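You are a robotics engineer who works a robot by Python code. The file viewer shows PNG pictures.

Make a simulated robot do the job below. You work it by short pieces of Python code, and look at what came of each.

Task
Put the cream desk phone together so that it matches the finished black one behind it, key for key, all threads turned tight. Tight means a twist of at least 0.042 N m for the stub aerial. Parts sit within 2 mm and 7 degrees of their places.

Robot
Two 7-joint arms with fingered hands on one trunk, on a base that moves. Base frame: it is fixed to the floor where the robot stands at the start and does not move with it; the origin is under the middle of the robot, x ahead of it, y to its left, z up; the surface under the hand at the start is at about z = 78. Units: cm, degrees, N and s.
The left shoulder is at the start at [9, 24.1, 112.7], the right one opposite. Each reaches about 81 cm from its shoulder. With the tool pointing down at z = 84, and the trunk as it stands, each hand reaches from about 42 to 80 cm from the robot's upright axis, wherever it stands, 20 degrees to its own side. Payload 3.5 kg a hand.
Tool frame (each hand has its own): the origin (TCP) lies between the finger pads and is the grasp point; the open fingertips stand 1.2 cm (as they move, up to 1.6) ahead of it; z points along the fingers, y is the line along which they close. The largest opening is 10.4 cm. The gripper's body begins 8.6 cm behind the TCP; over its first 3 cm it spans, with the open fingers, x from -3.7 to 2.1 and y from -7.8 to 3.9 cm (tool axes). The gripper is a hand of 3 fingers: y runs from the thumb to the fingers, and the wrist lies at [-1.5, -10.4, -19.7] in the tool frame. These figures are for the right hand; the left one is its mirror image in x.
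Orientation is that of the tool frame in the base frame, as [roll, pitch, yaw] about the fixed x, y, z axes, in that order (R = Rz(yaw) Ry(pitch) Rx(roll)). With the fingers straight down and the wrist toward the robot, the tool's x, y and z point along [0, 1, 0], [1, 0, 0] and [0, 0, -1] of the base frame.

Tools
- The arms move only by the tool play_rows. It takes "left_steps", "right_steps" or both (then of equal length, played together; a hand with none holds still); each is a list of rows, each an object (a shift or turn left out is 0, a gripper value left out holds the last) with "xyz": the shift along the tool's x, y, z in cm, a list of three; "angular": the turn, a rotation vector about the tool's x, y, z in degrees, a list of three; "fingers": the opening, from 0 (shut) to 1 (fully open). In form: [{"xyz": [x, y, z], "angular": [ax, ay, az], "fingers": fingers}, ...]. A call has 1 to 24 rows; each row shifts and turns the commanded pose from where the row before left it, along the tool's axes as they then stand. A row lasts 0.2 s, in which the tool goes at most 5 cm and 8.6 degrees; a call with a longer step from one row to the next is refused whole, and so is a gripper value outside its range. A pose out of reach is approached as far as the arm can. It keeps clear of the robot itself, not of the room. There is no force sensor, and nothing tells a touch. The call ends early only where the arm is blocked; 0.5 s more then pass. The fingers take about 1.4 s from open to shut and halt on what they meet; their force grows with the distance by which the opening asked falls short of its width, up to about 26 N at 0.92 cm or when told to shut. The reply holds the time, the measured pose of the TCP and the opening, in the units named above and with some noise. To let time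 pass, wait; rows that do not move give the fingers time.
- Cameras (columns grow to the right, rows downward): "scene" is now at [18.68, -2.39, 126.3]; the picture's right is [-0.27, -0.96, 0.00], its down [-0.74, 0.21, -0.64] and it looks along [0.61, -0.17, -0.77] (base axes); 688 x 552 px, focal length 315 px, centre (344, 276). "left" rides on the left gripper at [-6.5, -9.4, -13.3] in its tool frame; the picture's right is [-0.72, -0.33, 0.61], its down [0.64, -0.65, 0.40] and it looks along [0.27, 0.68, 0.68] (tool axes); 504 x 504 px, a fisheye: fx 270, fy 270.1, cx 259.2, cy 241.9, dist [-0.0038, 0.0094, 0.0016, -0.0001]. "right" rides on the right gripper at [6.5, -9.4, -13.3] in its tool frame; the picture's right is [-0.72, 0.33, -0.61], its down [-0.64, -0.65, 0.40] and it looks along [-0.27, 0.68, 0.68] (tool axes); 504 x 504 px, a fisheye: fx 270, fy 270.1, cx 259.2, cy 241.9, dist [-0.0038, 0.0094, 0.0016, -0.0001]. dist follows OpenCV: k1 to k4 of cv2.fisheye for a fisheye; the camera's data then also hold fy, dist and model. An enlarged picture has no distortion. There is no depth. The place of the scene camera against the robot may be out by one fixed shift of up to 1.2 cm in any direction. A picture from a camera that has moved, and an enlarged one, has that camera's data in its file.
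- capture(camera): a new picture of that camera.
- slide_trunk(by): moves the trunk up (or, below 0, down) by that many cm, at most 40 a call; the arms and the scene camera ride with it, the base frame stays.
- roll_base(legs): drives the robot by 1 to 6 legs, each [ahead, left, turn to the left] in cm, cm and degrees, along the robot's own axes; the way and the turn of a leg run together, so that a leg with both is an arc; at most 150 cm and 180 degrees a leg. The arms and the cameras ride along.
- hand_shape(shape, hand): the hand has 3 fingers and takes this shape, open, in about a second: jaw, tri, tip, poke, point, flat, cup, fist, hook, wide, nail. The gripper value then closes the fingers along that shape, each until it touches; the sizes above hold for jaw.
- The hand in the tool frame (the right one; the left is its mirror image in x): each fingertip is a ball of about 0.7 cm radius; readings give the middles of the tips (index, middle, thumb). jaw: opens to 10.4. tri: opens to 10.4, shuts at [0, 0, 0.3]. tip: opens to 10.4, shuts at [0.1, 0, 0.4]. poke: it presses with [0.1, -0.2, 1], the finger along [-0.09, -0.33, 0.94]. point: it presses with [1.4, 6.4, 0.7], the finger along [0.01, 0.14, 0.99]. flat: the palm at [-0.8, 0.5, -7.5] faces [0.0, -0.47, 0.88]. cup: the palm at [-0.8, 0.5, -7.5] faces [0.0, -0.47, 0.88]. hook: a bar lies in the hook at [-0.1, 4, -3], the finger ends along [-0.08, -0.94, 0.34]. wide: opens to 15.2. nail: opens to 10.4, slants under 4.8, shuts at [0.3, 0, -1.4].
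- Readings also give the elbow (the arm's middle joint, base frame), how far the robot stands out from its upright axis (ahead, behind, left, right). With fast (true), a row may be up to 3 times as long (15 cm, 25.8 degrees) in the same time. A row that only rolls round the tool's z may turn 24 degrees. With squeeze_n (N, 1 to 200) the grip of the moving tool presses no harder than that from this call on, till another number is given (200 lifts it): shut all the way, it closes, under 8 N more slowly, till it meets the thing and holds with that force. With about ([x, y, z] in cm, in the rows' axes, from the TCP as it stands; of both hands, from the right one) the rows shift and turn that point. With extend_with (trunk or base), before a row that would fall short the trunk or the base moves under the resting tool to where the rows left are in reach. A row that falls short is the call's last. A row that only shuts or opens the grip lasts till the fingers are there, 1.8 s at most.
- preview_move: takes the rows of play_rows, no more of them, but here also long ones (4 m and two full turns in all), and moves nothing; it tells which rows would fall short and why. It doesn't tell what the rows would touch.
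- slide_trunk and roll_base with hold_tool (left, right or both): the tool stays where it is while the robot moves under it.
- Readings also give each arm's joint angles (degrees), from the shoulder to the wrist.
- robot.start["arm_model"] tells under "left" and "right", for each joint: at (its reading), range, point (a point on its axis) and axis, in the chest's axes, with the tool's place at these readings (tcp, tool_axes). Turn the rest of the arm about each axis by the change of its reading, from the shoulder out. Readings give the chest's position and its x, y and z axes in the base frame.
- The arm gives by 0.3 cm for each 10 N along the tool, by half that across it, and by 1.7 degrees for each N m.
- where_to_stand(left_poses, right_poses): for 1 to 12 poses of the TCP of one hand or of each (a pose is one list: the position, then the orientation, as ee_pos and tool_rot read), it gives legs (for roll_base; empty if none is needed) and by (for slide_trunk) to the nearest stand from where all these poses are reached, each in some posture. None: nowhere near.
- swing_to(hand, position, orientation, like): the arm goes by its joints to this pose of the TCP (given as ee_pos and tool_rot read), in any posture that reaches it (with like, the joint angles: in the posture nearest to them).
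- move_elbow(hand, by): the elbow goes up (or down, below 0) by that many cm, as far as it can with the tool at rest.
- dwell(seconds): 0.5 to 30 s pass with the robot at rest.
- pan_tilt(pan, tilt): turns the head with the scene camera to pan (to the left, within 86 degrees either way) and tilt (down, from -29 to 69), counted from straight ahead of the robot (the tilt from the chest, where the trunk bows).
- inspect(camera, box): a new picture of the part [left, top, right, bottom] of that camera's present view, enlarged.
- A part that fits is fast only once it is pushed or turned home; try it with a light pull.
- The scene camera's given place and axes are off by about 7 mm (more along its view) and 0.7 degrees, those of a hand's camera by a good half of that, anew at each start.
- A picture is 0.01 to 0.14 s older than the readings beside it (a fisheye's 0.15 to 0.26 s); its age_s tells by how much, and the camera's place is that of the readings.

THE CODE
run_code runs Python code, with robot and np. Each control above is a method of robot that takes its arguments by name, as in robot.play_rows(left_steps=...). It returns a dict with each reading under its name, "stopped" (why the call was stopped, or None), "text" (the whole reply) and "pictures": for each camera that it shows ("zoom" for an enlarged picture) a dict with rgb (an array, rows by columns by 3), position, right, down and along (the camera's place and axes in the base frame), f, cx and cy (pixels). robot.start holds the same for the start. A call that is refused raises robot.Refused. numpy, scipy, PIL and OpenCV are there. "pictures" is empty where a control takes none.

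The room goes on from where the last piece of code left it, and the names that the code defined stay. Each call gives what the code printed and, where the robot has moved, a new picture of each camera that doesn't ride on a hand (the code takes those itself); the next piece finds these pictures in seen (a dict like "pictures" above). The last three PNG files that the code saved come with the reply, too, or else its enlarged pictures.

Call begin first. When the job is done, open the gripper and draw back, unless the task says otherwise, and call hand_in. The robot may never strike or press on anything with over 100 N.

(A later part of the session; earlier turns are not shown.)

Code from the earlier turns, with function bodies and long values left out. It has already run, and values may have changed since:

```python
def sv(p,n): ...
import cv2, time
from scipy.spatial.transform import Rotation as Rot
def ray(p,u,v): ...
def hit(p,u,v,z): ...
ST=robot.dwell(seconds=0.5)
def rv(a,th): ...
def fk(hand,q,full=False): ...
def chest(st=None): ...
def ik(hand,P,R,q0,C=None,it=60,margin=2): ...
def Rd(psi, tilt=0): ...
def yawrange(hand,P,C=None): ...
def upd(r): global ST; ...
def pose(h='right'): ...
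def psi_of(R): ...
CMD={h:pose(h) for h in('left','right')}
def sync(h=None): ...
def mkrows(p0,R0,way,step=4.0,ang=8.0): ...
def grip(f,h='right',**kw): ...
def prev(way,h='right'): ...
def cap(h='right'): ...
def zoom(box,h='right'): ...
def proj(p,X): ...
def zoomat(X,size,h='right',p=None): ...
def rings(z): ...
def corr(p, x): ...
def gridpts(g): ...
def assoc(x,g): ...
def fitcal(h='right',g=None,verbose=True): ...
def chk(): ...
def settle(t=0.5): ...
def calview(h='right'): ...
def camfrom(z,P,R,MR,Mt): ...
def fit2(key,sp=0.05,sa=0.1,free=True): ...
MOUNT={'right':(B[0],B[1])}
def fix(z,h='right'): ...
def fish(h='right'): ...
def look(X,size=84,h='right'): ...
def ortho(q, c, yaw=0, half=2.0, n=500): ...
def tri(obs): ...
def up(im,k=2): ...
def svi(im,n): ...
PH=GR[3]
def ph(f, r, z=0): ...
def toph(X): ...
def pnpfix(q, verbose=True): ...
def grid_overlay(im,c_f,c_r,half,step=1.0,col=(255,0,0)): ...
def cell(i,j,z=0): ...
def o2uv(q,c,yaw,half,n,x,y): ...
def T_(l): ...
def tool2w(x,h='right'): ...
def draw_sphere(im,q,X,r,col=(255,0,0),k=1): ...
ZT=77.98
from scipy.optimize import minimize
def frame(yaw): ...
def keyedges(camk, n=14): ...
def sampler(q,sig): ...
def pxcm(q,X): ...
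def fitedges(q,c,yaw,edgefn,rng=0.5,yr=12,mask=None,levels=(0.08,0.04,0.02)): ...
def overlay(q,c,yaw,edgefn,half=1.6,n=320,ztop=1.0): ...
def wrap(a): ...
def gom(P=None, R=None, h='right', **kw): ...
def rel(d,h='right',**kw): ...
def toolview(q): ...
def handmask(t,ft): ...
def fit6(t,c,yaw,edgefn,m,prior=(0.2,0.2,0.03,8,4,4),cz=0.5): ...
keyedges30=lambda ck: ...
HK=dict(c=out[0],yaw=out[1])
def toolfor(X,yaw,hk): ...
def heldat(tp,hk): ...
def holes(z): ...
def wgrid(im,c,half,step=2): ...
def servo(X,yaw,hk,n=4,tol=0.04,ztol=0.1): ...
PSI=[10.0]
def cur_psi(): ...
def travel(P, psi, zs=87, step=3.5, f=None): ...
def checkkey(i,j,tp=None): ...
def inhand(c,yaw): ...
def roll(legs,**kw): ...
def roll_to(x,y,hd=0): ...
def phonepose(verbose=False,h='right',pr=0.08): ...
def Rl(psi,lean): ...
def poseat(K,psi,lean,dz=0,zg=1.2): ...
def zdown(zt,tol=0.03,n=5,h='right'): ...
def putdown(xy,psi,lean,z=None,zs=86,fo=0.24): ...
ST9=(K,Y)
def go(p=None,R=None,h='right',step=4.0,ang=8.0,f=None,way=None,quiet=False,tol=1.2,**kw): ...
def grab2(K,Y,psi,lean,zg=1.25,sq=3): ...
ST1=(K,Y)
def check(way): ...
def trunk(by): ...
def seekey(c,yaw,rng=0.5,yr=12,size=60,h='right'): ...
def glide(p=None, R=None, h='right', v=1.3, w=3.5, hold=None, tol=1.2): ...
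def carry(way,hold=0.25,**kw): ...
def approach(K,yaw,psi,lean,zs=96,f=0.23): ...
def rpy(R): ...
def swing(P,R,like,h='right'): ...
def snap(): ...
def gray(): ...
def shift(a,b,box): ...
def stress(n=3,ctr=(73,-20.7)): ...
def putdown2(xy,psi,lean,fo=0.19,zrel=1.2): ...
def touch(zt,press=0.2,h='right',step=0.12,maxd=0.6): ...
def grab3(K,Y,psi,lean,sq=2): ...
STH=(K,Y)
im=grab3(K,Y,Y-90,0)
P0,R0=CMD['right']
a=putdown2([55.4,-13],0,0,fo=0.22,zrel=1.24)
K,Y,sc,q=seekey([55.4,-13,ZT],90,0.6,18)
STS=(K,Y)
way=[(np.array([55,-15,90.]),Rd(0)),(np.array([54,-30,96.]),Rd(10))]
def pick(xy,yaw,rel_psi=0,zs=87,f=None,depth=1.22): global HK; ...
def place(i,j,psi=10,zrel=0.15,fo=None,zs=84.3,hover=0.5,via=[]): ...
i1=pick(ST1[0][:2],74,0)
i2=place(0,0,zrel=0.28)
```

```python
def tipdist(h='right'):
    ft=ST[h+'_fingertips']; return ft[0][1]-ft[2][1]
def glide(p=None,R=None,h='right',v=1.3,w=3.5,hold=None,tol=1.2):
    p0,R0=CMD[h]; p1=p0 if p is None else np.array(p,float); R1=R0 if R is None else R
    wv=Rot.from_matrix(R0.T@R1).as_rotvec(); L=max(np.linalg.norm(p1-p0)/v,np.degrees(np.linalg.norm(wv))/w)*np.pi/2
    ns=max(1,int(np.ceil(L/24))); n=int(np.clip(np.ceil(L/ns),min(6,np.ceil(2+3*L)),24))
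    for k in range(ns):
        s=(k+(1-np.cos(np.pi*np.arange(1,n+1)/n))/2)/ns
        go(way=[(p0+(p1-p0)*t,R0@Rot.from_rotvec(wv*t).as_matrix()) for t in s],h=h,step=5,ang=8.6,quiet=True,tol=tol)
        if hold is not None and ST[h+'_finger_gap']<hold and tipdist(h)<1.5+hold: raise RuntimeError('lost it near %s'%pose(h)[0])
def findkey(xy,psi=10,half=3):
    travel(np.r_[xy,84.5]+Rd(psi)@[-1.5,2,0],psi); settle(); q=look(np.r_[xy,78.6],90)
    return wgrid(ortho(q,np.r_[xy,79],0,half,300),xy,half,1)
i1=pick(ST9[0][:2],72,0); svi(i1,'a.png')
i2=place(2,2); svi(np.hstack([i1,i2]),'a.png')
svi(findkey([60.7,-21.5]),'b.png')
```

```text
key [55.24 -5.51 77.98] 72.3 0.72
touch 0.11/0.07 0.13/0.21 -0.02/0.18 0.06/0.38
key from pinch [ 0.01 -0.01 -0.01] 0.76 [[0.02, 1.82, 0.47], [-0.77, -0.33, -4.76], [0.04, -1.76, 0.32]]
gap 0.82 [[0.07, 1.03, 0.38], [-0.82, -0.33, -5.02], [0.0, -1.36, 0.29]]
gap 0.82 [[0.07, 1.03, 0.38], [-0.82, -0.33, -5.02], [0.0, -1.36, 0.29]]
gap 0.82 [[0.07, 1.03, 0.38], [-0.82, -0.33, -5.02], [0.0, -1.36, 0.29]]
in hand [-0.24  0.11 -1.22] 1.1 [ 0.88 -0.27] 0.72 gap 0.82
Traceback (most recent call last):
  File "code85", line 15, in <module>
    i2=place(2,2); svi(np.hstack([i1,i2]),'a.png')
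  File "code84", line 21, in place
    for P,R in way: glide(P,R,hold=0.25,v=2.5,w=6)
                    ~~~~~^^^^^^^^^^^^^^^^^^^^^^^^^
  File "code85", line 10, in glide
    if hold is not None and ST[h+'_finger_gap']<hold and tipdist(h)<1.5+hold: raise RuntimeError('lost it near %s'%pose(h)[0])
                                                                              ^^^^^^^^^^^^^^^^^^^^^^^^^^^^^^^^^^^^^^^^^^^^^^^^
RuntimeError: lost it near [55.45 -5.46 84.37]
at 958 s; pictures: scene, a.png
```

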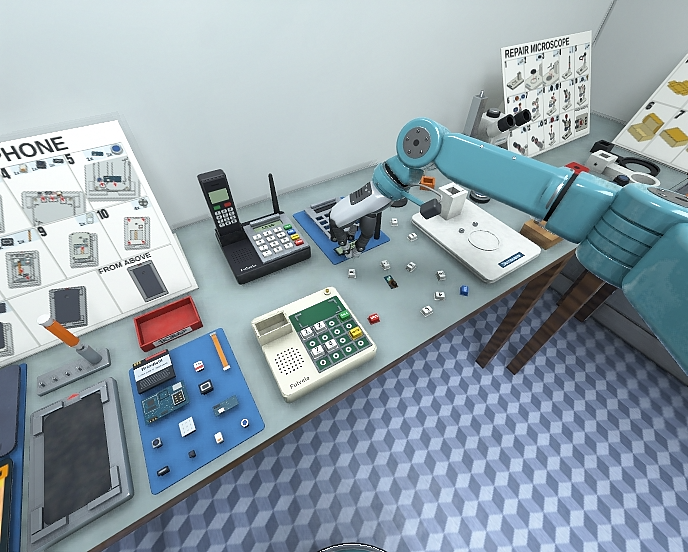

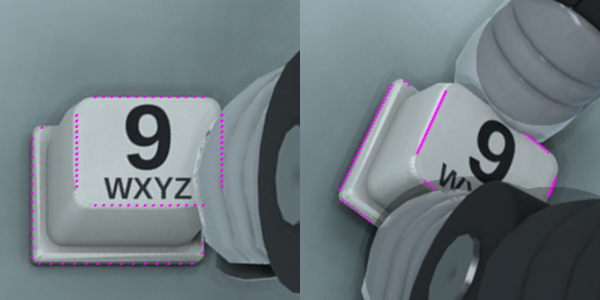

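```python
grip(0.19); rel([0,0,-1]); settle()
K,Y,sc,q=seekey([55.3,-5.5,ZT],72,0.9,24); print(K,Y,sc); svi(overlay(q,K,Y,keyedges),'b.png')
assert sc>0.55
i1=pick(K[:2],Y,0,zs=83.5); a=gray(); ims=[a]
for dz,st in [(0.6,0.15),(-0.6,0.15),(0.6,0.6),(-0.6,0.15),(1.2,1.2),(-1.2,0.2),(1.2,0.2),(-1.2,1.2)]:
    rel([0,0,dz],step=st); settle(); b=gray(); print(dz,st,ST['t'],ST['right_finger_gap'],ST['right_fingertips'][0],ST['right_fingertips'][2],shift(a,b,(215,180,290,240)))
    if tipdist()<1.7: break
    ims.append(b)
svi(np.hstack([ims[0],ims[-1]]),'a.png')
```

```text
gap 2.04 [[-0.01, 1.7, 0.37], [-0.91, -0.25, -4.68], [-0.04, -1.66, 0.33]]
[55.1  -5.6  77.98] 73.65494368326785 0.7517654059136789
key [55.09 -5.61 77.98] 73.6 0.71
touch 0.03/0.08 -0.04/0.13 -0.03/0.26
key from pinch [ 0.01 -0.01 -0.07] 0.76 [[0.01, 1.65, 0.49], [-0.89, -0.43, -5.01], [-0.02, -1.59, 0.26]]
gap 1.73 [[0.04, 1.33, 0.29], [-0.75, -0.42, -5.04], [-0.04, -1.46, 0.27]]
gap 0.67 [[0.13, 1.21, 0.37], [-0.89, -0.42, -5.03], [0.02, -1.17, 0.25]]
gap 0.67 [[0.09, 1.23, 0.54], [-0.89, -0.42, -5.03], [0.02, -1.17, 0.25]]
in hand [-0.08  0.08 -1.22] -0.2 [0.56 0.33] 0.69 gap 0.67
0.6 0.15 979.2 0.68 [0.09, 1.23, 0.54] [0.02, -1.17, 0.25] (1, 0, 0.98)
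-0.6 0.15 980.9 0.68 [0.09, 1.23, 0.54] [0.02, -1.17, 0.25] (1, 0, 0.98)
0.6 0.6 982.0 0.68 [0.09, 1.23, 0.54] [0.02, -1.17, 0.25] (1, 0, 0.98)
-0.6 0.15 983.4 0.68 [0.09, 1.23, 0.54] [0.02, -1.17, 0.25] (1, 0, 0.98)
1.2 1.2 984.6 0.68 [0.09, 1.23, 0.54] [0.02, -1.17, 0.25] (1, 0, 0.98)
-1.2 0.2 986.5 0.68 [0.09, 1.23, 0.54] [0.02, -1.17, 0.25] (1, 0, 0.98)
1.2 0.2 988.6 0.68 [0.09, 1.23, 0.54] [0.02, -1.17, 0.25] (1, 0, 0.98)
-1.2 1.2 989.7 0.68 [0.09, 1.23, 0.54] [0.02, -1.17, 0.25] (1, 0, 0.98)
at 990 s; pictures: scene, b.png, a.png
```

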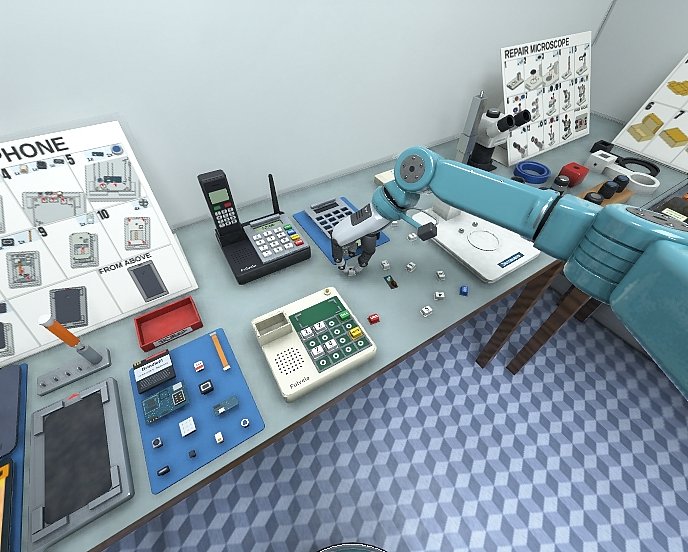

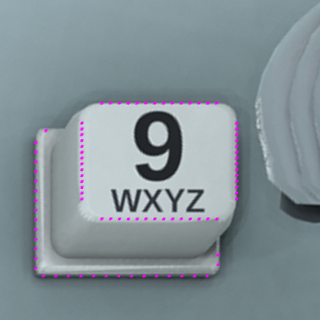

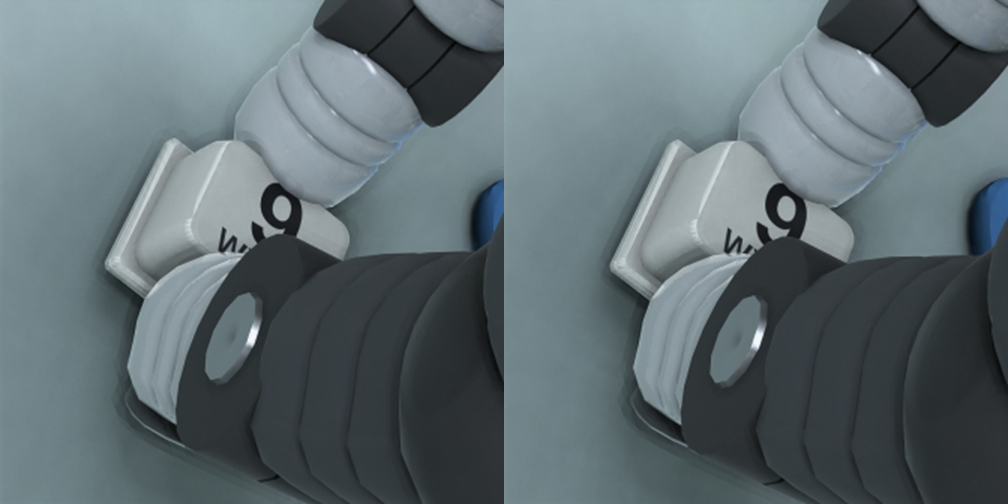

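```python
i2=place(2,2); svi(np.hstack([i1,i2]),'a.png')
svi(findkey([60.7,-21.5]),'b.png')
```

```text
in hand [-0.09  0.07 -1.23] 0.3 [-1.39  0.83] 0.64 gap 0.68
servo 3 err [-0.04  0.09  0.01] [ 0.08  0.06 -0.11]
at release [0.06 0.02 0.19]
gap 1.43 [[0.0, 1.56, 0.55], [-0.95, -0.45, -4.73], [-0.05, -1.75, 0.3]]
placed [ 0.02 -0.01  0.  ] -0.1 0.74
at 1009 s; pictures: scene, a.png, b.png
```

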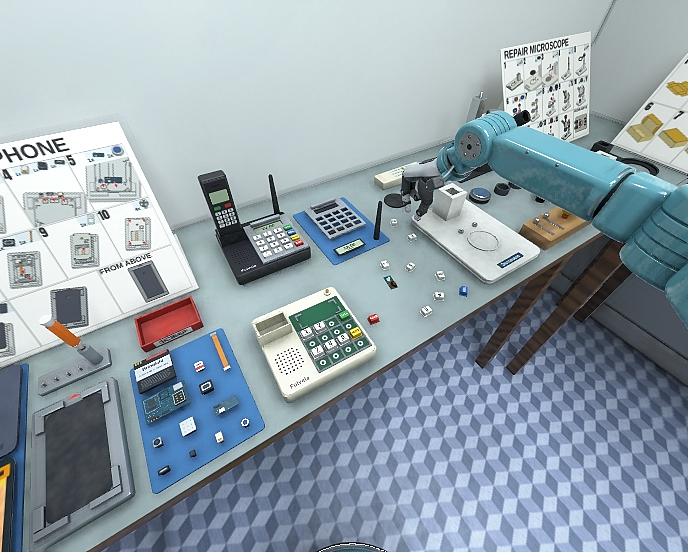

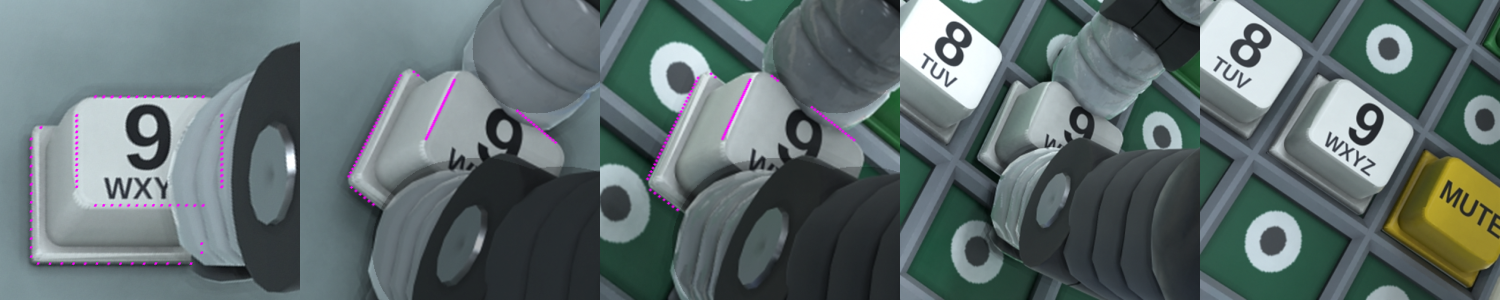

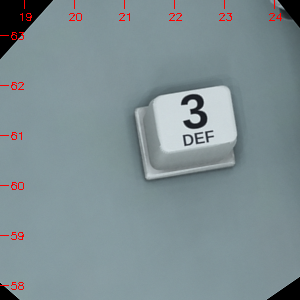

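```python
def pickok(xy,yaw,rel_psi,zs=87):
    for k in range(3):
        im=pick(xy,yaw,rel_psi,zs=zs if k==0 else 83.5)
        lim=2.55 if rel_psi%180==0 else 2.95
        if abs(HK['c'][0]+0.08)<0.11 and abs(HK['c'][1])<0.25 and 1.8<tipdist()<lim+0.1: return im
        print('regrip',HK['c'],tipdist())
        rel([0,0,-0.9],step=0.3); grip(0.2 if rel_psi%180==0 else 0.23); rel([0,0,2.5],step=0.8)
    raise RuntimeError('no good grip')
i1=pickok([61.2,-22.45],8,0); svi(i1,'a.png')
i2=place(0,2,zrel=0.25); A1=np.hstack([i1,i2]); svi(A1,'a.png')
i1=pickok([53.0,-17.9],26,90); svi(i1,'b.png')
i2=place(1,2,psi=100); svi(np.hstack([i1,i2]),'b.png')
```

```text
key [ 61.21 -22.45  77.98] 9.2 0.75
touch -0.02/0.03 -0.02/0.15 -0.02/0.27
key from pinch [ 0.01 -0.01 -0.06] 0.79 [[0.15, 1.41, 0.37], [-0.87, -0.3, -5.13], [0.02, -1.59, 0.18]]
gap 2.06 [[0.15, 1.41, 0.37], [-0.87, -0.3, -5.13], [0.02, -1.59, 0.18]]
gap 0.73 [[0.1, 1.13, 0.48], [-0.9, -0.35, -4.99], [-0.01, -1.31, 0.34]]
gap 0.56 [[-0.03, 1.23, 0.43], [-0.87, -0.3, -5.09], [-0.02, -1.2, 0.33]]
in hand [-0.04  0.07 -1.22] -1.0 [-1.89  1.09] 0.7 gap 0.56
in hand [-0.01  0.07 -1.23] 0.1 [-1.71  0.2 ] 0.72 gap 0.76
servo 0 err [ 0.01 -0.02 -0.06] [-0.04  0.01 -0.07]
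at release [-0.02 -0.01  0.2 ]
gap 1.5 [[0.15, 1.6, 0.37], [-0.93, -0.43, -4.78], [0.03, -1.64, 0.24]]
placed [0.01 0.01 0.  ] -0.2 0.75
key [ 53.06 -17.81  77.98] 25.8 0.74
right at [ 52.67 -17.6   79.56] psi 115.9 err [-0.29  0.25  0.41] [ 0.08 -0.4  -0.02] gap 1.93
right at [ 52.79 -17.58  79.51] psi 115.8 err [-0.17  0.27  0.53] [ 0.08 -0.4  -0.12] gap 1.93
right at [ 52.65 -17.65  79.21] psi 115.9 err [-0.31  0.2   0.35] [ 0.13 -0.49 -0.02] gap 1.93
right at [ 52.68 -17.76  79.28] psi 115.9 err [-0.28  0.09  0.54] [-0.01 -0.45 -0.02] gap 2.38
right at [ 52.64 -17.72  79.26] psi 116.0 err [-0.32  0.13  0.64] [-0.18 -0.31  0.08] gap 2.39
right at [ 52.71 -17.79  79.26] psi 116.0 err [-0.25  0.06  0.76] [-0.05 -0.58  0.08] gap 2.33
touch 0.01/-0.15 0.10/0.06 0.08/0.16 0.09/0.29
right at [ 52.64 -17.59  79.29] psi 116.0 err [-0.32  0.26  0.49] [-0.05 -0.36  0.08] gap 2.39
key from pinch [-0.32 -0.2   0.05] 0.74 [[0.01, 1.91, 0.43], [-0.93, -0.29, -4.65], [0.0, -1.98, 0.35]]
gap 0.82 [[-0.01, 1.34, 0.48], [-0.92, -0.37, -4.83], [0.01, -1.44, 0.38]]
right at [ 52.62 -17.62  79.39] psi 115.9 err [-0.34  0.23  0.39] [-0.   -0.22 -0.02] gap 1.06
gap 1.06 [[0.04, 1.31, 0.39], [-0.88, -0.38, -5.01], [-0.01, -1.46, 0.25]]
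right at [ 52.58 -17.69  80.11] psi 115.9 err [-0.38  0.16  0.31] [ 0.04 -0.31 -0.02] gap 1.06
gap 1.06 [[0.04, 1.31, 0.39], [-0.88, -0.38, -5.01], [-0.01, -1.46, 0.25]]
in hand [-0.19 -0.15 -1.22] -85.0 [0.31 1.41] 0.33 gap 1.06
regrip [-0.19 -0.15 -1.22] 2.77
right at [ 52.7  -17.6   79.25] psi 116.0 err [-0.26  0.25  0.34] [ 0.04 -0.31  0.08] gap 1.06
gap 2.38 [[0.03, 1.86, 0.37], [-0.92, -0.23, -4.79], [0.03, -2.05, 0.29]]
key [ 53.08 -17.76  77.98] 24.1 0.72
right at [ 53.06 -17.55  79.89] psi 114.2 err [-0.19  0.2   0.37] [ 0.26 -0.1   0.03] gap 2.62
right at [ 53.1  -17.6   79.64] psi 114.0 err [-0.15  0.15  0.52] [ 0.36 -0.06 -0.17] gap 2.62
right at [ 52.86 -17.61  79.3 ] psi 114.0 err [-0.39  0.14  0.47] [ 0.26 -0.1  -0.17] gap 2.62
right at [ 53.01 -17.58  79.11] psi 114.2 err [-0.24  0.17  0.4 ] [ 0.4  -0.15  0.03] gap 2.56
right at [ 52.88 -17.51  79.18] psi 114.1 err [-0.37  0.24  0.59] [ 0.13 -0.05 -0.07] gap 2.4
right at [ 52.89 -17.45  79.19] psi 114.0 err [-0.36  0.3   0.72] [ 0.17 -0.14 -0.17] gap 2.47
touch 0.11/0.05 -0.06/-0.00 0.01/0.19 0.03/0.33
right at [ 52.97 -17.69  79.28] psi 114.0 err [-0.28  0.06  0.48] [ 0.08 -0.18 -0.17] gap 2.04
key from pinch [-0.1   0.14  0.02] 0.75 [[-0.01, 1.97, 0.4], [-0.9, -0.4, -4.83], [-0.03, -2.02, 0.34]]
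gap 0.88 [[0.08, 1.24, 0.52], [-0.92, -0.44, -5.0], [-0.04, -1.59, 0.33]]
gap 0.78 [[-0.01, 1.23, 0.52], [-0.92, -0.44, -5.0], [-0.04, -1.59, 0.33]]
gap 0.83 [[-0.01, 1.23, 0.52], [-0.92, -0.44, -5.0], [-0.04, -1.59, 0.33]]
in hand [-0.17  0.04 -1.22] -89.0 [ 1.2  -1.19] 0.66 gap 0.83
in hand [-0.14  0.03 -1.23] -89.1 [1.04 0.73] 0.58 gap 0.83
servo 3 err [ 0.04 -0.   -0.  ] [ 0.19 -0.25  0.39]
at release [-0.06 -0.02  0.15]
gap 2.28 [[-0.07, 1.78, 0.41], [-0.85, -0.3, -4.68], [-0.08, -1.99, 0.29]]
right at [42.95  3.76 86.02] psi 99.4 err [-0.17  0.24  0.35] [-0.01 -0.04  0.02] gap 2.18
placed [ 0.03 -0.03  0.  ] 0.0 0.76
at 1102 s; pictures: scene, a.png, b.png
```

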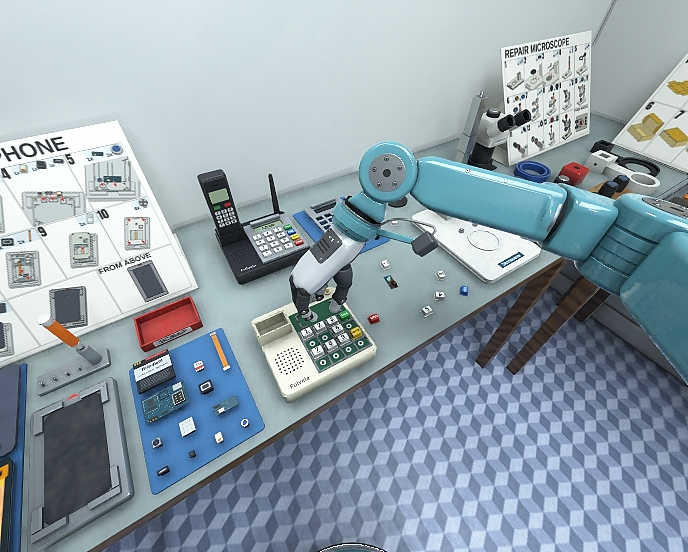

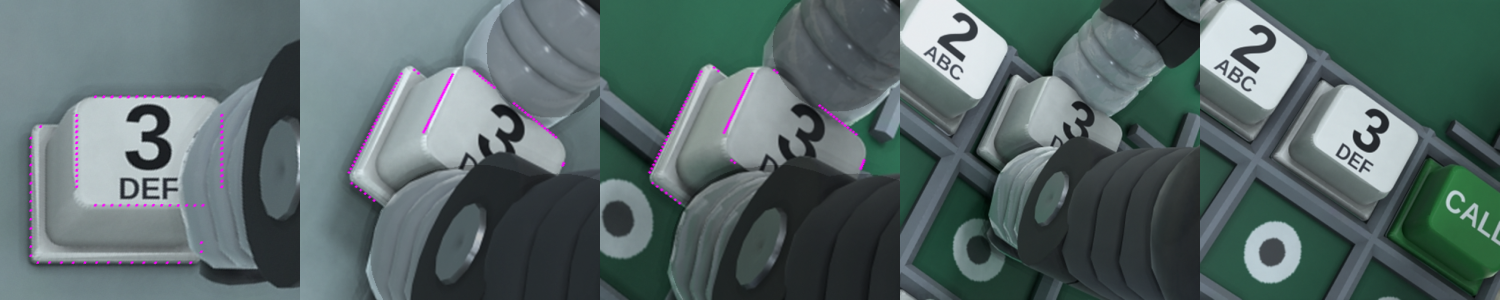

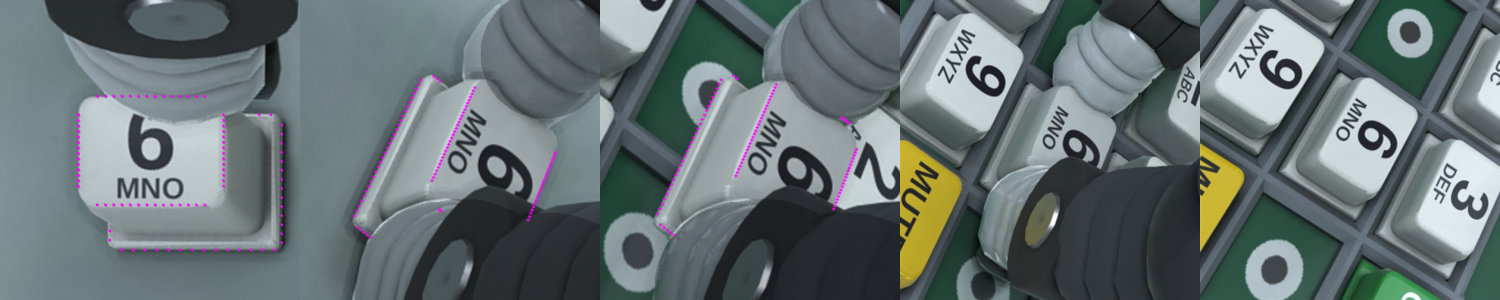

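```python
def go(p=None,R=None,h='right',step=4.0,ang=8.0,f=None,way=None,quiet=False,tol=1.2,**kw):
    p0,R0=CMD[h]
    if way is None: way=[(p0 if p is None else p, R0 if R is None else R)]
    rows=mkrows(p0,R0,way,step,ang)
    if f is not None: rows[0]['fingers']=float(f)
    for i in range(0,len(rows),24):
        r=upd(robot.play_rows(**{h+'_steps':rows[i:i+24]},**kw))
        for row in rows[i:i+24]:
            p0=p0+R0@np.array(row['xyz']); R0=R0@Rot.from_rotvec(np.radians(row['angular'])).as_matrix()
        pm,Rm=pose(h); e=pm-p0; ea=np.degrees(Rot.from_matrix(Rm@R0.T).as_rotvec())
        extra=[l for l in r['text'].split('\n') if ': ' not in l or l.split(': ')[0] not in r]
        if extra: print('NOTE',extra)
        if r.get('stopped') or np.linalg.norm(e)>tol or np.linalg.norm(ea)>5:
            sync(h); raise RuntimeError('move fell short at %s err %s %s'%(pm,e,ea))
    CMD[h]=(np.array(way[-1][0],float),way[-1][1])
    if not quiet or np.linalg.norm(e)>0.9: print(h,'at',pm,'psi %.1f'%psi_of(Rm),'err',e,ea,'gap',ST[h+'_finger_gap'])
    return True
sync()
travel(np.array([57,-21,90.]),10)
i1=pickok(STH[0][:2],252,-270,zs=90); svi(i1,'a.png')
i2=place(3,2,psi=100,via=[(58,-21,-10)]); svi(np.hstack([i1,i2]),'a.png')
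```

```text
key [ 67.44 -20.89  77.98] 252.0 0.68
touch 0.09/0.07 0.08/0.18 0.07/0.29
key from pinch [-0.08  0.05  0.08] 0.68 [[0.02, 1.76, 0.46], [-0.85, -0.3, -4.68], [-0.08, -1.99, 0.29]]
gap 1.12 [[0.13, 1.46, 0.46], [-0.91, -0.46, -4.99], [0.04, -1.34, 0.24]]
gap 1.16 [[0.13, 1.46, 0.46], [-0.91, -0.46, -4.99], [0.04, -1.34, 0.24]]
gap 1.18 [[0.13, 1.46, 0.46], [-0.91, -0.46, -4.99], [0.04, -1.34, 0.24]]
in hand [-0.03  0.03 -1.23] 270.7 [4.56 1.66] 0.63 gap 1.18
in hand [ 0.03  0.01 -1.22] 271.0 [1.83 0.83] 0.56 gap 1.35
servo 3 err [-0.   -0.04  0.03] [-0.18 -0.12  0.06]
at release [0.07 0.03 0.19]
gap 1.9 [[0.0, 1.82, 0.41], [-0.85, -0.34, -4.81], [-0.01, -1.78, 0.24]]
placed [ 0.04 -0.04  0.  ] 0.3 0.6
at 1144 s; pictures: scene, a.png
```

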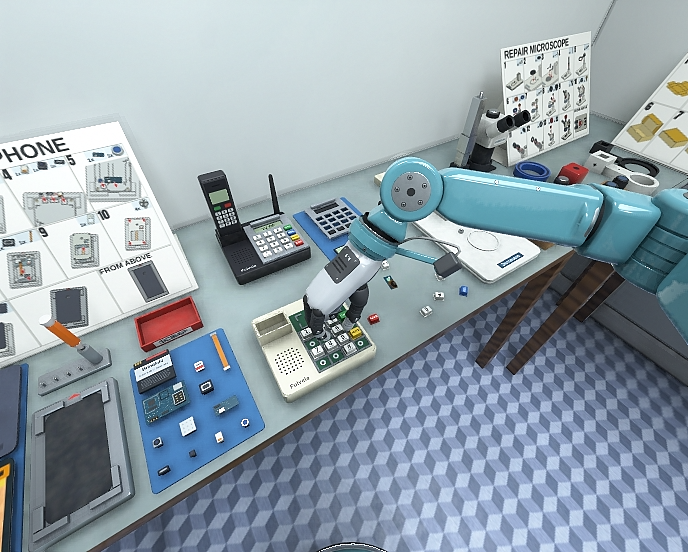

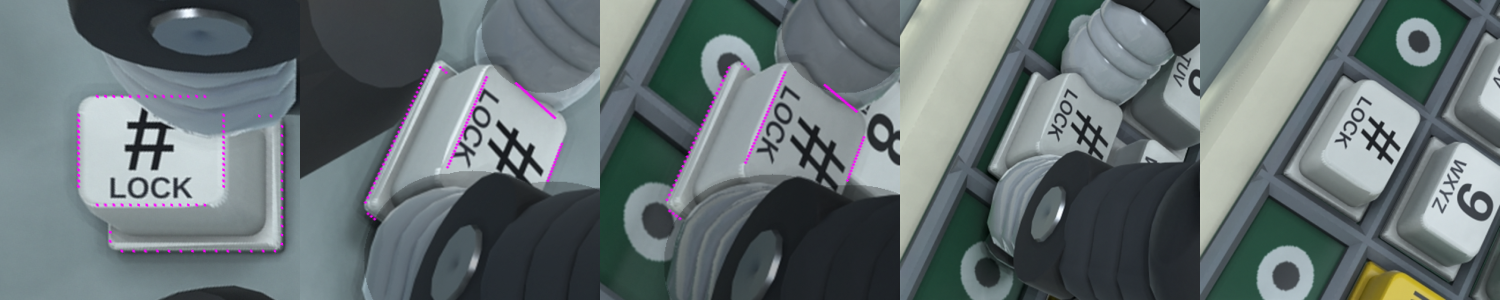

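```python
travel(np.array([44,-8,90.]),20); roll_to(-8,19,ST['robot x, y, heading'][2]); PSI[0]=20
prev([(cell(1,0,4),Rd(-30)),(cell(1,0,4),Rd(-80)),(cell(1,0,1.3),Rd(-80)),(cell(3,0,4),Rd(-80)),(cell(3,0,1.3),Rd(-80))])
travel(np.array([48,-20,88.]),20); settle(); phonepose(True)
sv(look([64,-12,82],110,'scene'),'a.png')
```

```text
base [-8.0, 19.33, -0.6] stands out [54.2, 24.0, 58.9, 56.7] trunk [-21.0, 54.4]
every row is in reach
right fingertips at the last pose, as now bent (base frame): [[37.4, 3.9, 81.9], [36.2, 5.9, 87.1], [36.8, 7.5, 82.0]]
pnp [6, 31] [ 0.07 -0.18  0.07  0.02  0.03 -0.08]
at 1151 s; pictures: scene, a.png
```

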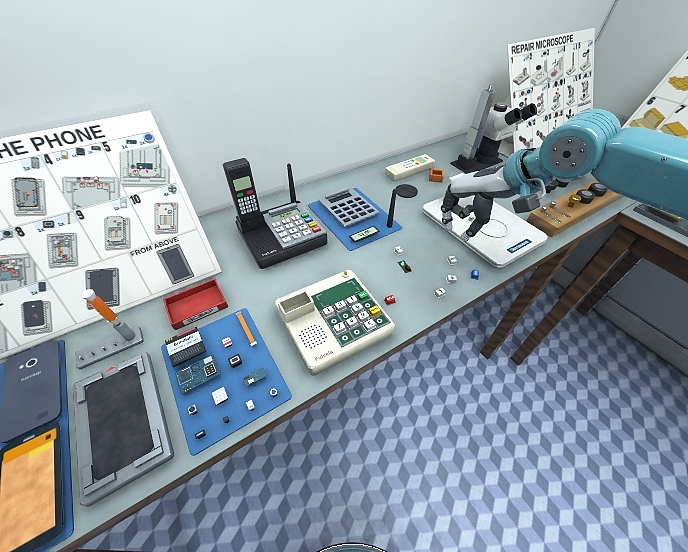

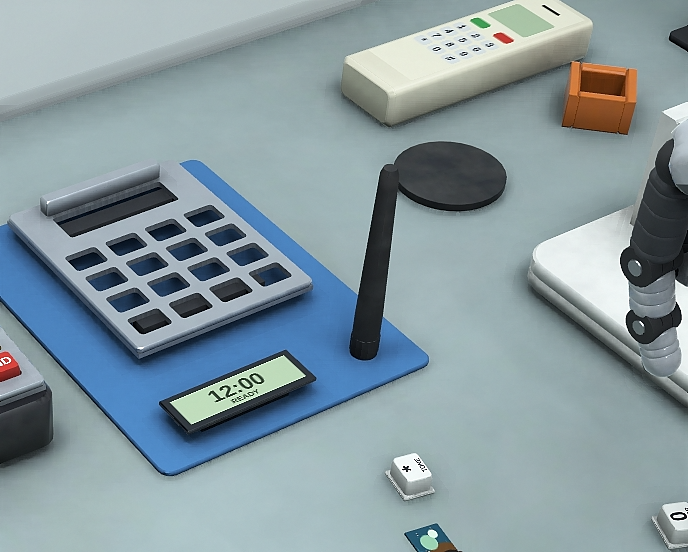

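```python
i1=pickok([44.3,-19.45],155,-90); svi(i1,'a.png')
i2=place(1,0,psi=-80); svi(np.hstack([i1,i2]),'a.png')
sync()
i1=pickok(STS[0][:2],91.6,-90); svi(i1,'b.png')
i2=place(3,0,psi=-80,via=[(44,-2,-40)]); svi(np.hstack([i1,i2]),'b.png')
```

```text
key [ 44.33 -19.46  77.98] 155.1 0.71
touch 0.05/-0.07 0.01/0.01 0.07/0.19 -0.11/0.13 0.03/0.39
key from pinch [-0.02 -0.02  0.01] 0.75 [[0.04, 1.99, 0.45], [-0.8, -0.45, -4.73], [0.06, -2.06, 0.31]]
gap 1.36 [[0.15, 1.34, 0.42], [-0.91, -0.29, -5.09], [-0.01, -1.64, 0.28]]
gap 1.38 [[0.15, 1.34, 0.42], [-0.91, -0.29, -5.09], [-0.01, -1.64, 0.28]]
gap 1.38 [[0.15, 1.34, 0.42], [-0.91, -0.29, -5.09], [-0.01, -1.64, 0.28]]
in hand [-0.09  0.04 -1.22] 91.5 [-1.52 -0.48] 0.69 gap 1.38
in hand [-0.15  0.06 -1.23] 90.7 [0.87 1.19] 0.62 gap 1.38
servo 3 err [-0.03 -0.02 -0.08] [ 0.07 -0.01  0.07]
at release [-0.04  0.05  0.04]
gap 1.84 [[-0.02, 1.75, 0.36], [-0.82, -0.4, -4.72], [0.07, -1.86, 0.34]]
placed [-0.02  0.03  0.  ] 0.1 0.81
key [ 55.4  -13.21  77.98] 91.6 0.75
touch 0.22/0.14 0.19/0.23 0.19/0.35
key from pinch [-0.05 -0.08  0.1 ] 0.75 [[0.0, 1.85, 0.42], [-0.87, -0.29, -4.71], [0.06, -2.02, 0.34]]
gap 1.36 [[0.18, 1.3, 0.41], [-0.91, -0.3, -5.01], [0.05, -1.51, 0.26]]
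gap 1.43 [[0.18, 1.3, 0.41], [-0.91, -0.3, -5.01], [0.05, -1.51, 0.26]]
gap 1.43 [[0.18, 1.3, 0.41], [-0.91, -0.3, -5.01], [0.05, -1.51, 0.26]]
in hand [-0.07 -0.01 -1.22] 91.0 [-2.29  0.04] 0.7 gap 1.43
Traceback (most recent call last):
  File "code91", line 5, in <module>
    i2=place(3,0,psi=-80,via=[(44,-2,-40)]); svi(np.hstack([i1,i2]),'b.png')
  File "code84", line 21, in place
    for P,R in way: glide(P,R,hold=0.25,v=2.5,w=6)
                    ~~~~~^^^^^^^^^^^^^^^^^^^^^^^^^
  File "code85", line 10, in glide
    if hold is not None and ST[h+'_finger_gap']<hold and tipdist(h)<1.5+hold: raise RuntimeError('lost it near %s'%pose(h)[0])
                                                                              ^^^^^^^^^^^^^^^^^^^^^^^^^^^^^^^^^^^^^^^^^^^^^^^^
RuntimeError: lost it near [ 55.54 -13.05  84.3 ]
at 1215 s; pictures: scene, a.png, b.png
```

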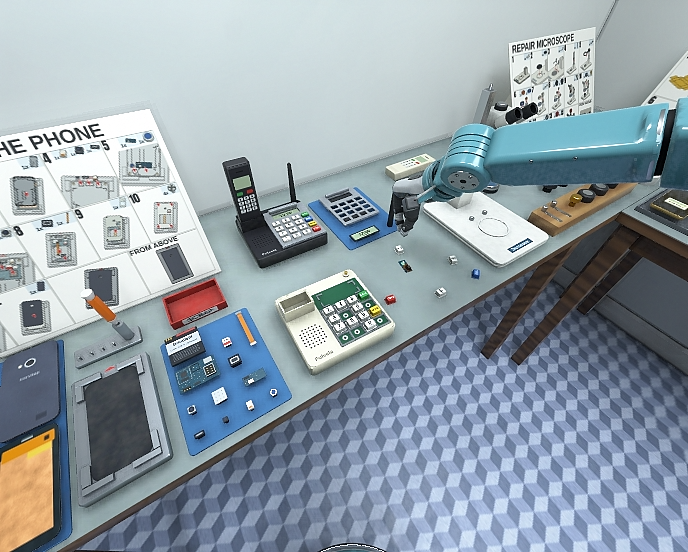

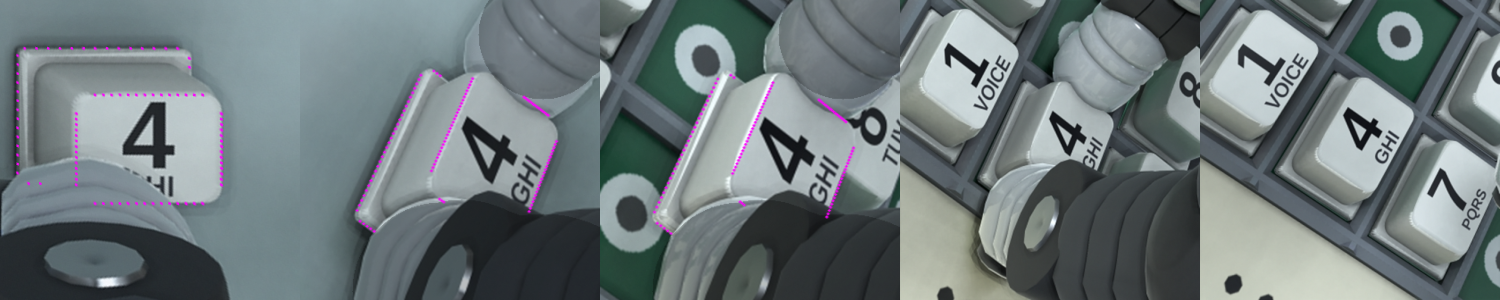

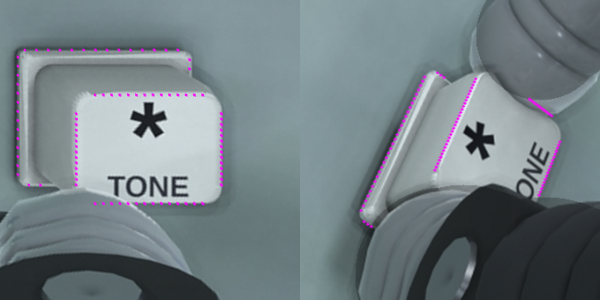

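```python
import inspect as _i
_g3=grab3
def grab3(K,Y,psi,lean,sq=3): return _g3(K,Y,psi,lean,sq)
_glide=glide
def glide(p=None,R=None,h='right',v=1.3,w=3.5,hold=None,tol=1.2):
    if hold is not None and p is not None:
        d=np.array(p)-CMD[h][0]
        if abs(d[2])>0.05: v=min(v,0.6*np.linalg.norm(d)/abs(d[2]))
    return _glide(p,R,h,v,w,hold,tol)
grip(0.22); rel([0,0,-1]); settle()
K,Y,sc,q=seekey([55.4,-13.2,ZT],91,0.9,24); print(K,Y,sc); svi(overlay(q,K,Y,keyedges),'b.png')
assert sc>0.55
i1=pickok(K[:2],Y,-90,zs=83.5); svi(i1,'a.png')
i2=place(3,0,psi=-80,via=[(44,-2,-40)]); svi(np.hstack([i1,i2]),'a.png')
```

```text
gap 2.14 [[-0.05, 1.82, 0.33], [-0.96, -0.25, -4.66], [-0.02, -1.89, 0.28]]
[ 55.53 -13.1   77.98] 92.9523498051833 0.7606439473817039
key [ 55.42 -13.11  77.98] 92.9 0.76
touch 0.04/0.09 0.02/0.19 0.01/0.30
key from pinch [ 0.03 -0.01  0.05] 0.77 [[-0.05, 1.82, 0.57], [-0.96, -0.25, -4.66], [-0.02, -1.96, 0.31]]
gap 0.92 [[0.13, 1.14, 0.51], [-0.79, -0.29, -5.18], [0.0, -1.61, 0.3]]
gap 0.89 [[0.13, 1.14, 0.51], [-0.81, -0.25, -5.27], [0.08, -1.52, 0.33]]
gap 0.98 [[0.12, 1.06, 0.44], [-0.81, -0.25, -5.27], [-0.07, -1.6, 0.41]]
in hand [-0.19  0.11 -1.23] 90.2 [0.39 2.12] 0.65 gap 0.98
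regrip [-0.19  0.11 -1.23] 2.66
gap 2.08 [[-0.03, 1.92, 0.45], [-0.92, -0.44, -4.75], [0.0, -2.05, 0.43]]
key [ 55.49 -13.18  77.98] 94.6 0.76
touch -0.02/0.01 0.02/0.17 0.08/0.35
key from pinch [-0.05  0.03  0.02] 0.78 [[0.01, 1.9, 0.41], [-0.9, -0.38, -4.67], [0.06, -1.98, 0.32]]
gap 1.23 [[0.08, 1.39, 0.4], [-0.92, -0.41, -4.78], [0.05, -1.48, 0.3]]
gap 1.08 [[0.07, 1.3, 0.4], [-0.91, -0.47, -5.25], [-0.05, -1.42, 0.3]]
gap 1.07 [[0.07, 1.3, 0.4], [-0.91, -0.47, -5.25], [-0.05, -1.42, 0.3]]
in hand [-0.01  0.02 -1.21] 90.9 [-1.63 -1.04] 0.7 gap 1.07
in hand [-0.04  0.07 -1.24] 91.4 [2.1  0.08] 0.63 gap 1.07
servo 1 err [-0.02 -0.03  0.06] [-0.15  0.01 -0.2 ]
at release [ 0.02 -0.02  0.23]
gap 1.83 [[0.0, 1.74, 0.31], [-0.91, -0.38, -4.82], [0.04, -1.86, 0.29]]
placed [-0.02 -0.01  0.  ] -0.0 0.72
at 1271 s; pictures: scene, b.png, a.png
```

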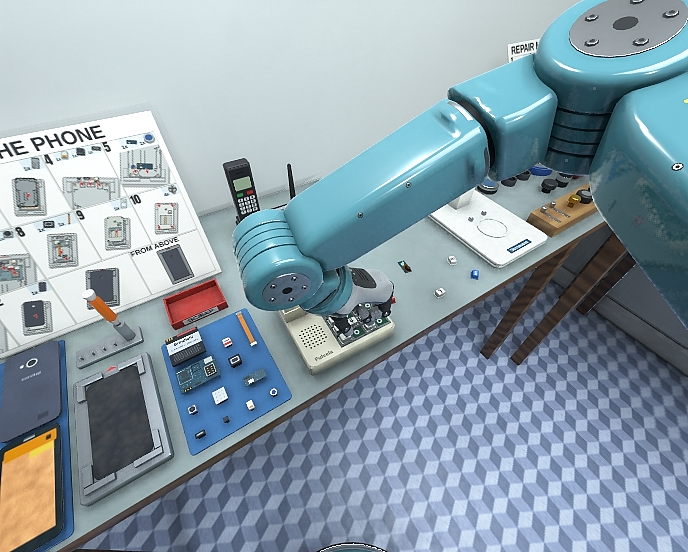

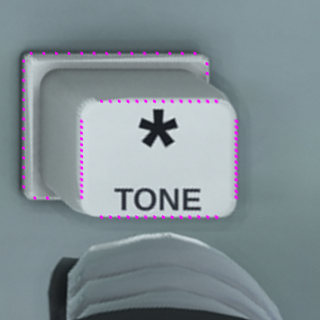

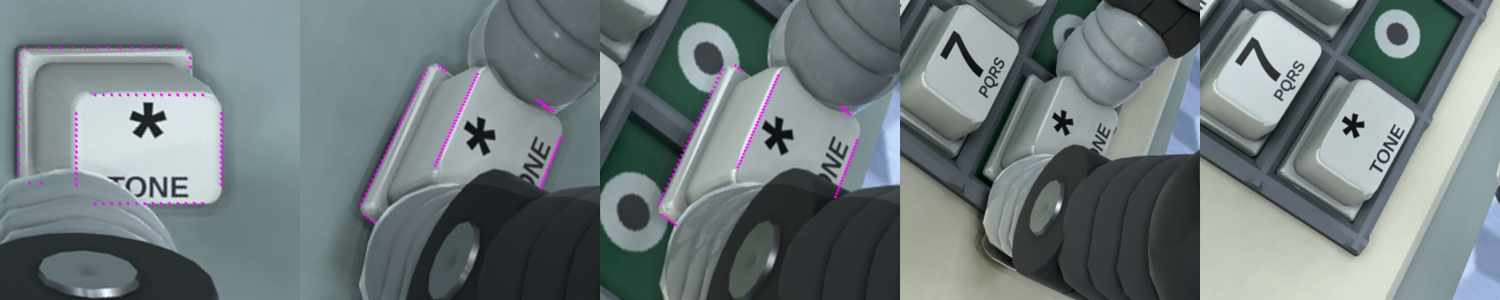

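```python
sync()
i1=pickok([42.1,-15.4],8,90); svi(i1,'a.png')
i2=place(1,1,psi=100,zrel=1.04,hover=0,zs=84.5); svi(np.hstack([i1,i2]),'a.png')
```

```text
key [ 42.03 -15.38  77.98] 10.2 0.73
touch 0.21/0.12 0.18/0.21 -0.08/0.07 0.08/0.35
key from pinch [-0.03  0.21  0.01] 0.69 [[-0.03, 1.85, 0.35], [-0.87, -0.47, -4.8], [0.02, -1.92, 0.27]]
gap 1.05 [[0.05, 1.3, 0.46], [-0.87, -0.47, -4.8], [-0.07, -1.49, 0.32]]
gap 0.64 [[-0.1, 1.33, 0.54], [-0.83, -0.36, -5.28], [-0.07, -1.4, 0.38]]
gap 0.59 [[-0.1, 1.33, 0.54], [-0.83, -0.36, -5.28], [-0.07, -1.4, 0.38]]
in hand [-0.09  0.08 -1.23] -89.0 [1.1  0.79] 0.64 gap 0.59
in hand [-0.15  0.14 -1.24] -93.4 [1.76 4.81] 0.56 gap 0.72
servo 1 err [-0.   -0.02  0.  ] [0.23 0.1  0.08]
at release [ 0.01 -0.02  1.04]
gap 2.02 [[-0.06, 1.77, 0.41], [-0.94, -0.39, -4.72], [-0.06, -1.9, 0.41]]
placed [-0.01  0.06  0.  ] -4.9 0.77
at 1308 s; pictures: scene, a.png
```

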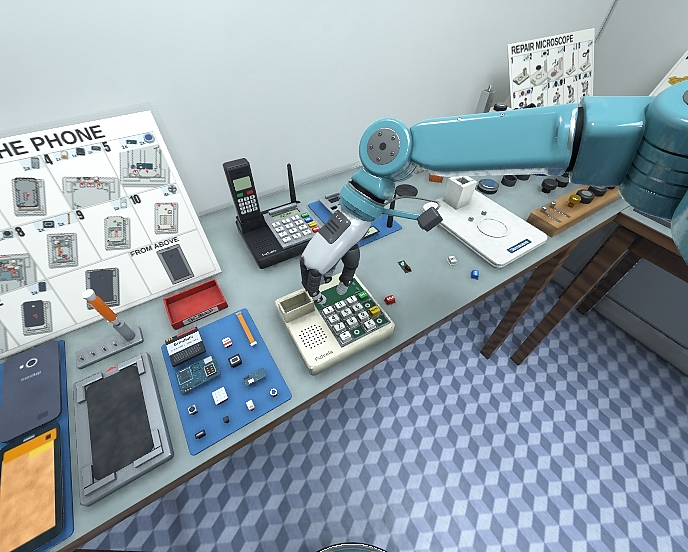

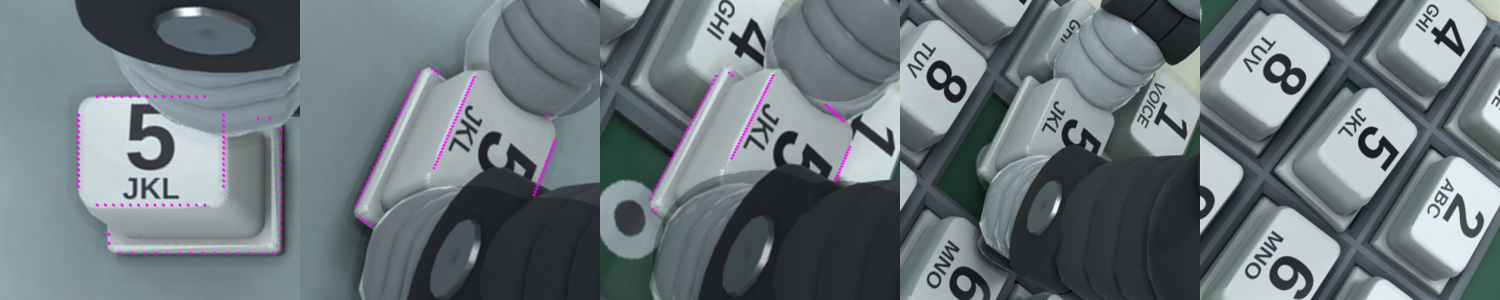

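```python
def keyview(i,j,psis=(100,10,-60),h=4.5,size=60):
    out=[]
    for psi in psis:
        travel(cell(i,j,h+1)+Rd(psi)@[-1.8,2.2,0],psi,zs=85); settle(); tp=phonepose()
        out.append(camfrom(look(cell(i,j,0.5),size),*tp,*MOUNT['right']))
    return out
def fitmulti(qs,i,j):
    c=cell(i,j); data=[]
    for q in qs:
        P,N,W=keyedges(frame(PH).T@(q['position']-c),20); ok=P[:,2]>0.5; data.append((q,P[ok],N[ok],W[ok]))
    def score(v,Ss,d):
        F=frame(PH+v[3])@Rot.from_rotvec(np.radians([v[4],v[5],0])).as_matrix(); s=0
        for (q,P,N,W),S in zip(data,Ss):
            X=c+frame(PH)@v[:3]+[0,0,0.98]+(P-[0,0,0.98])@F.T; Nn=N@F.T
            s+=(np.sqrt(np.minimum(np.linalg.norm(S(X+Nn*d)-S(X-Nn*d),axis=1),0.8))*W).sum()/W.sum()
        return s/len(data)-1e-4*(v[4]**2+v[5]**2)
    best=None; SS=[(l,[sampler(q,l*pxcm(q,c)*0.6) for q in qs]) for l in (0.07,0.04,0.02)]
    for z0 in (0,0.15):
        v=np.array([0,0,z0,0,0,0.])
        for l,Ss in SS:
            s=minimize(lambda v:-score(v,Ss,l),v,method='Nelder-Mead',options=dict(initial_simplex=v+np.vstack([np.zeros(6),np.diag([l,l,l,l*40,l*40,l*40])]),xatol=0.003,fatol=1e-4,maxfev=400)); v=s.x
        if best is None or s.fun<best[0]: best=(s.fun,v)
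    return best[1],-best[0]
qs=keyview(1,1); print(fitmulti(qs,1,1))
svi(np.hstack([ortho(q,cell(1,1,1.0),PH,2,400) for q in qs]),'a.png')
```

```text
(array([-0.05,  0.05,  0.12, -4.89,  8.12,  1.42]), np.float64(0.7893263605502621))
at 1315 s; pictures: scene, a.png
```

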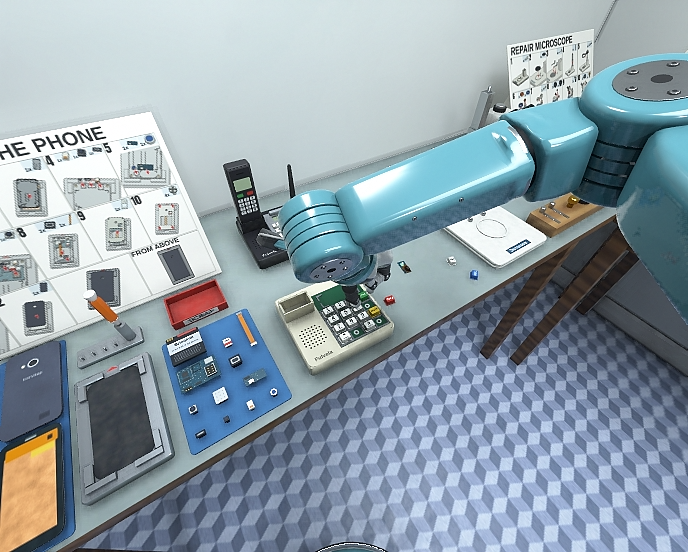

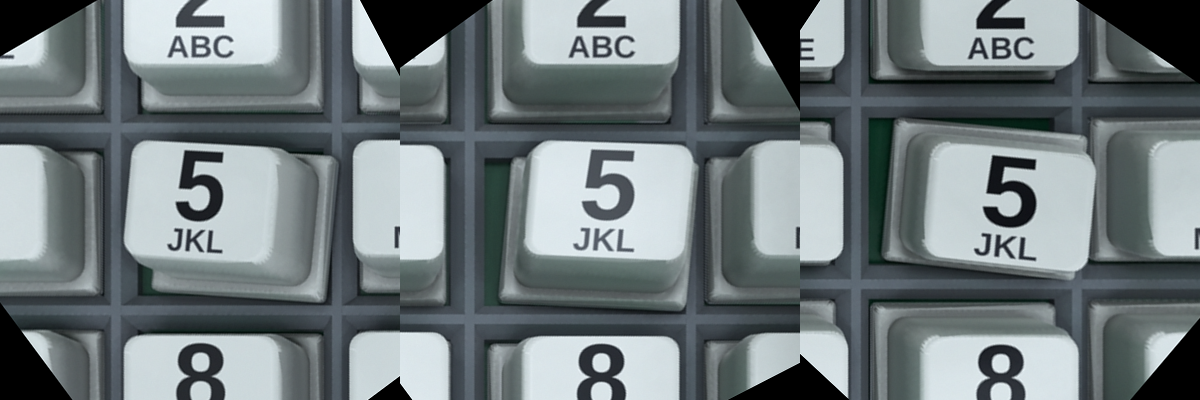

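```python
travel(cell(1,1,6),10,zs=86)
upd(robot.hand_shape(shape='poke',hand='right')); settle(); print(ST['right_fingertips'],ST['right_finger_gap'])
def Rt_(psi,tilt): return Rd(psi)@Rot.from_euler('x',tilt,degrees=True).as_matrix()
fd=np.array([-0.09,-0.33,0.94]); print(Rt_(10,-20)@fd)
go(cell(1,1,6),Rt_(10,-20)); settle()
q=look(tool2w([0,0,0]),130); im=q['rgb'].copy(); draw_sphere(im,q,tool2w(ST['right_fingertips'][0]),0.72); svi(im,'a.png'); print(ST['right_fingertips'])
sv(look(tool2w([0,0,0]),92,'scene'),'b.png')
```

```text
[[0.05, 1.25, 0.64], [-0.99, -0.44, -4.67], [3.6, 4.09, -3.09]] 0.0
[ 0.03 -0.09 -1.  ]
right at [41.53  4.06 86.8 ] psi 9.8 err [ 0.22 -0.03 -0.23] [-0.16 -0.23 -0.3 ] gap 0.0
[[0.05, 1.25, 0.64], [-0.99, -0.44, -4.67], [3.44, 3.89, -2.96]]
at 1321 s; pictures: scene, a.png, b.png
```

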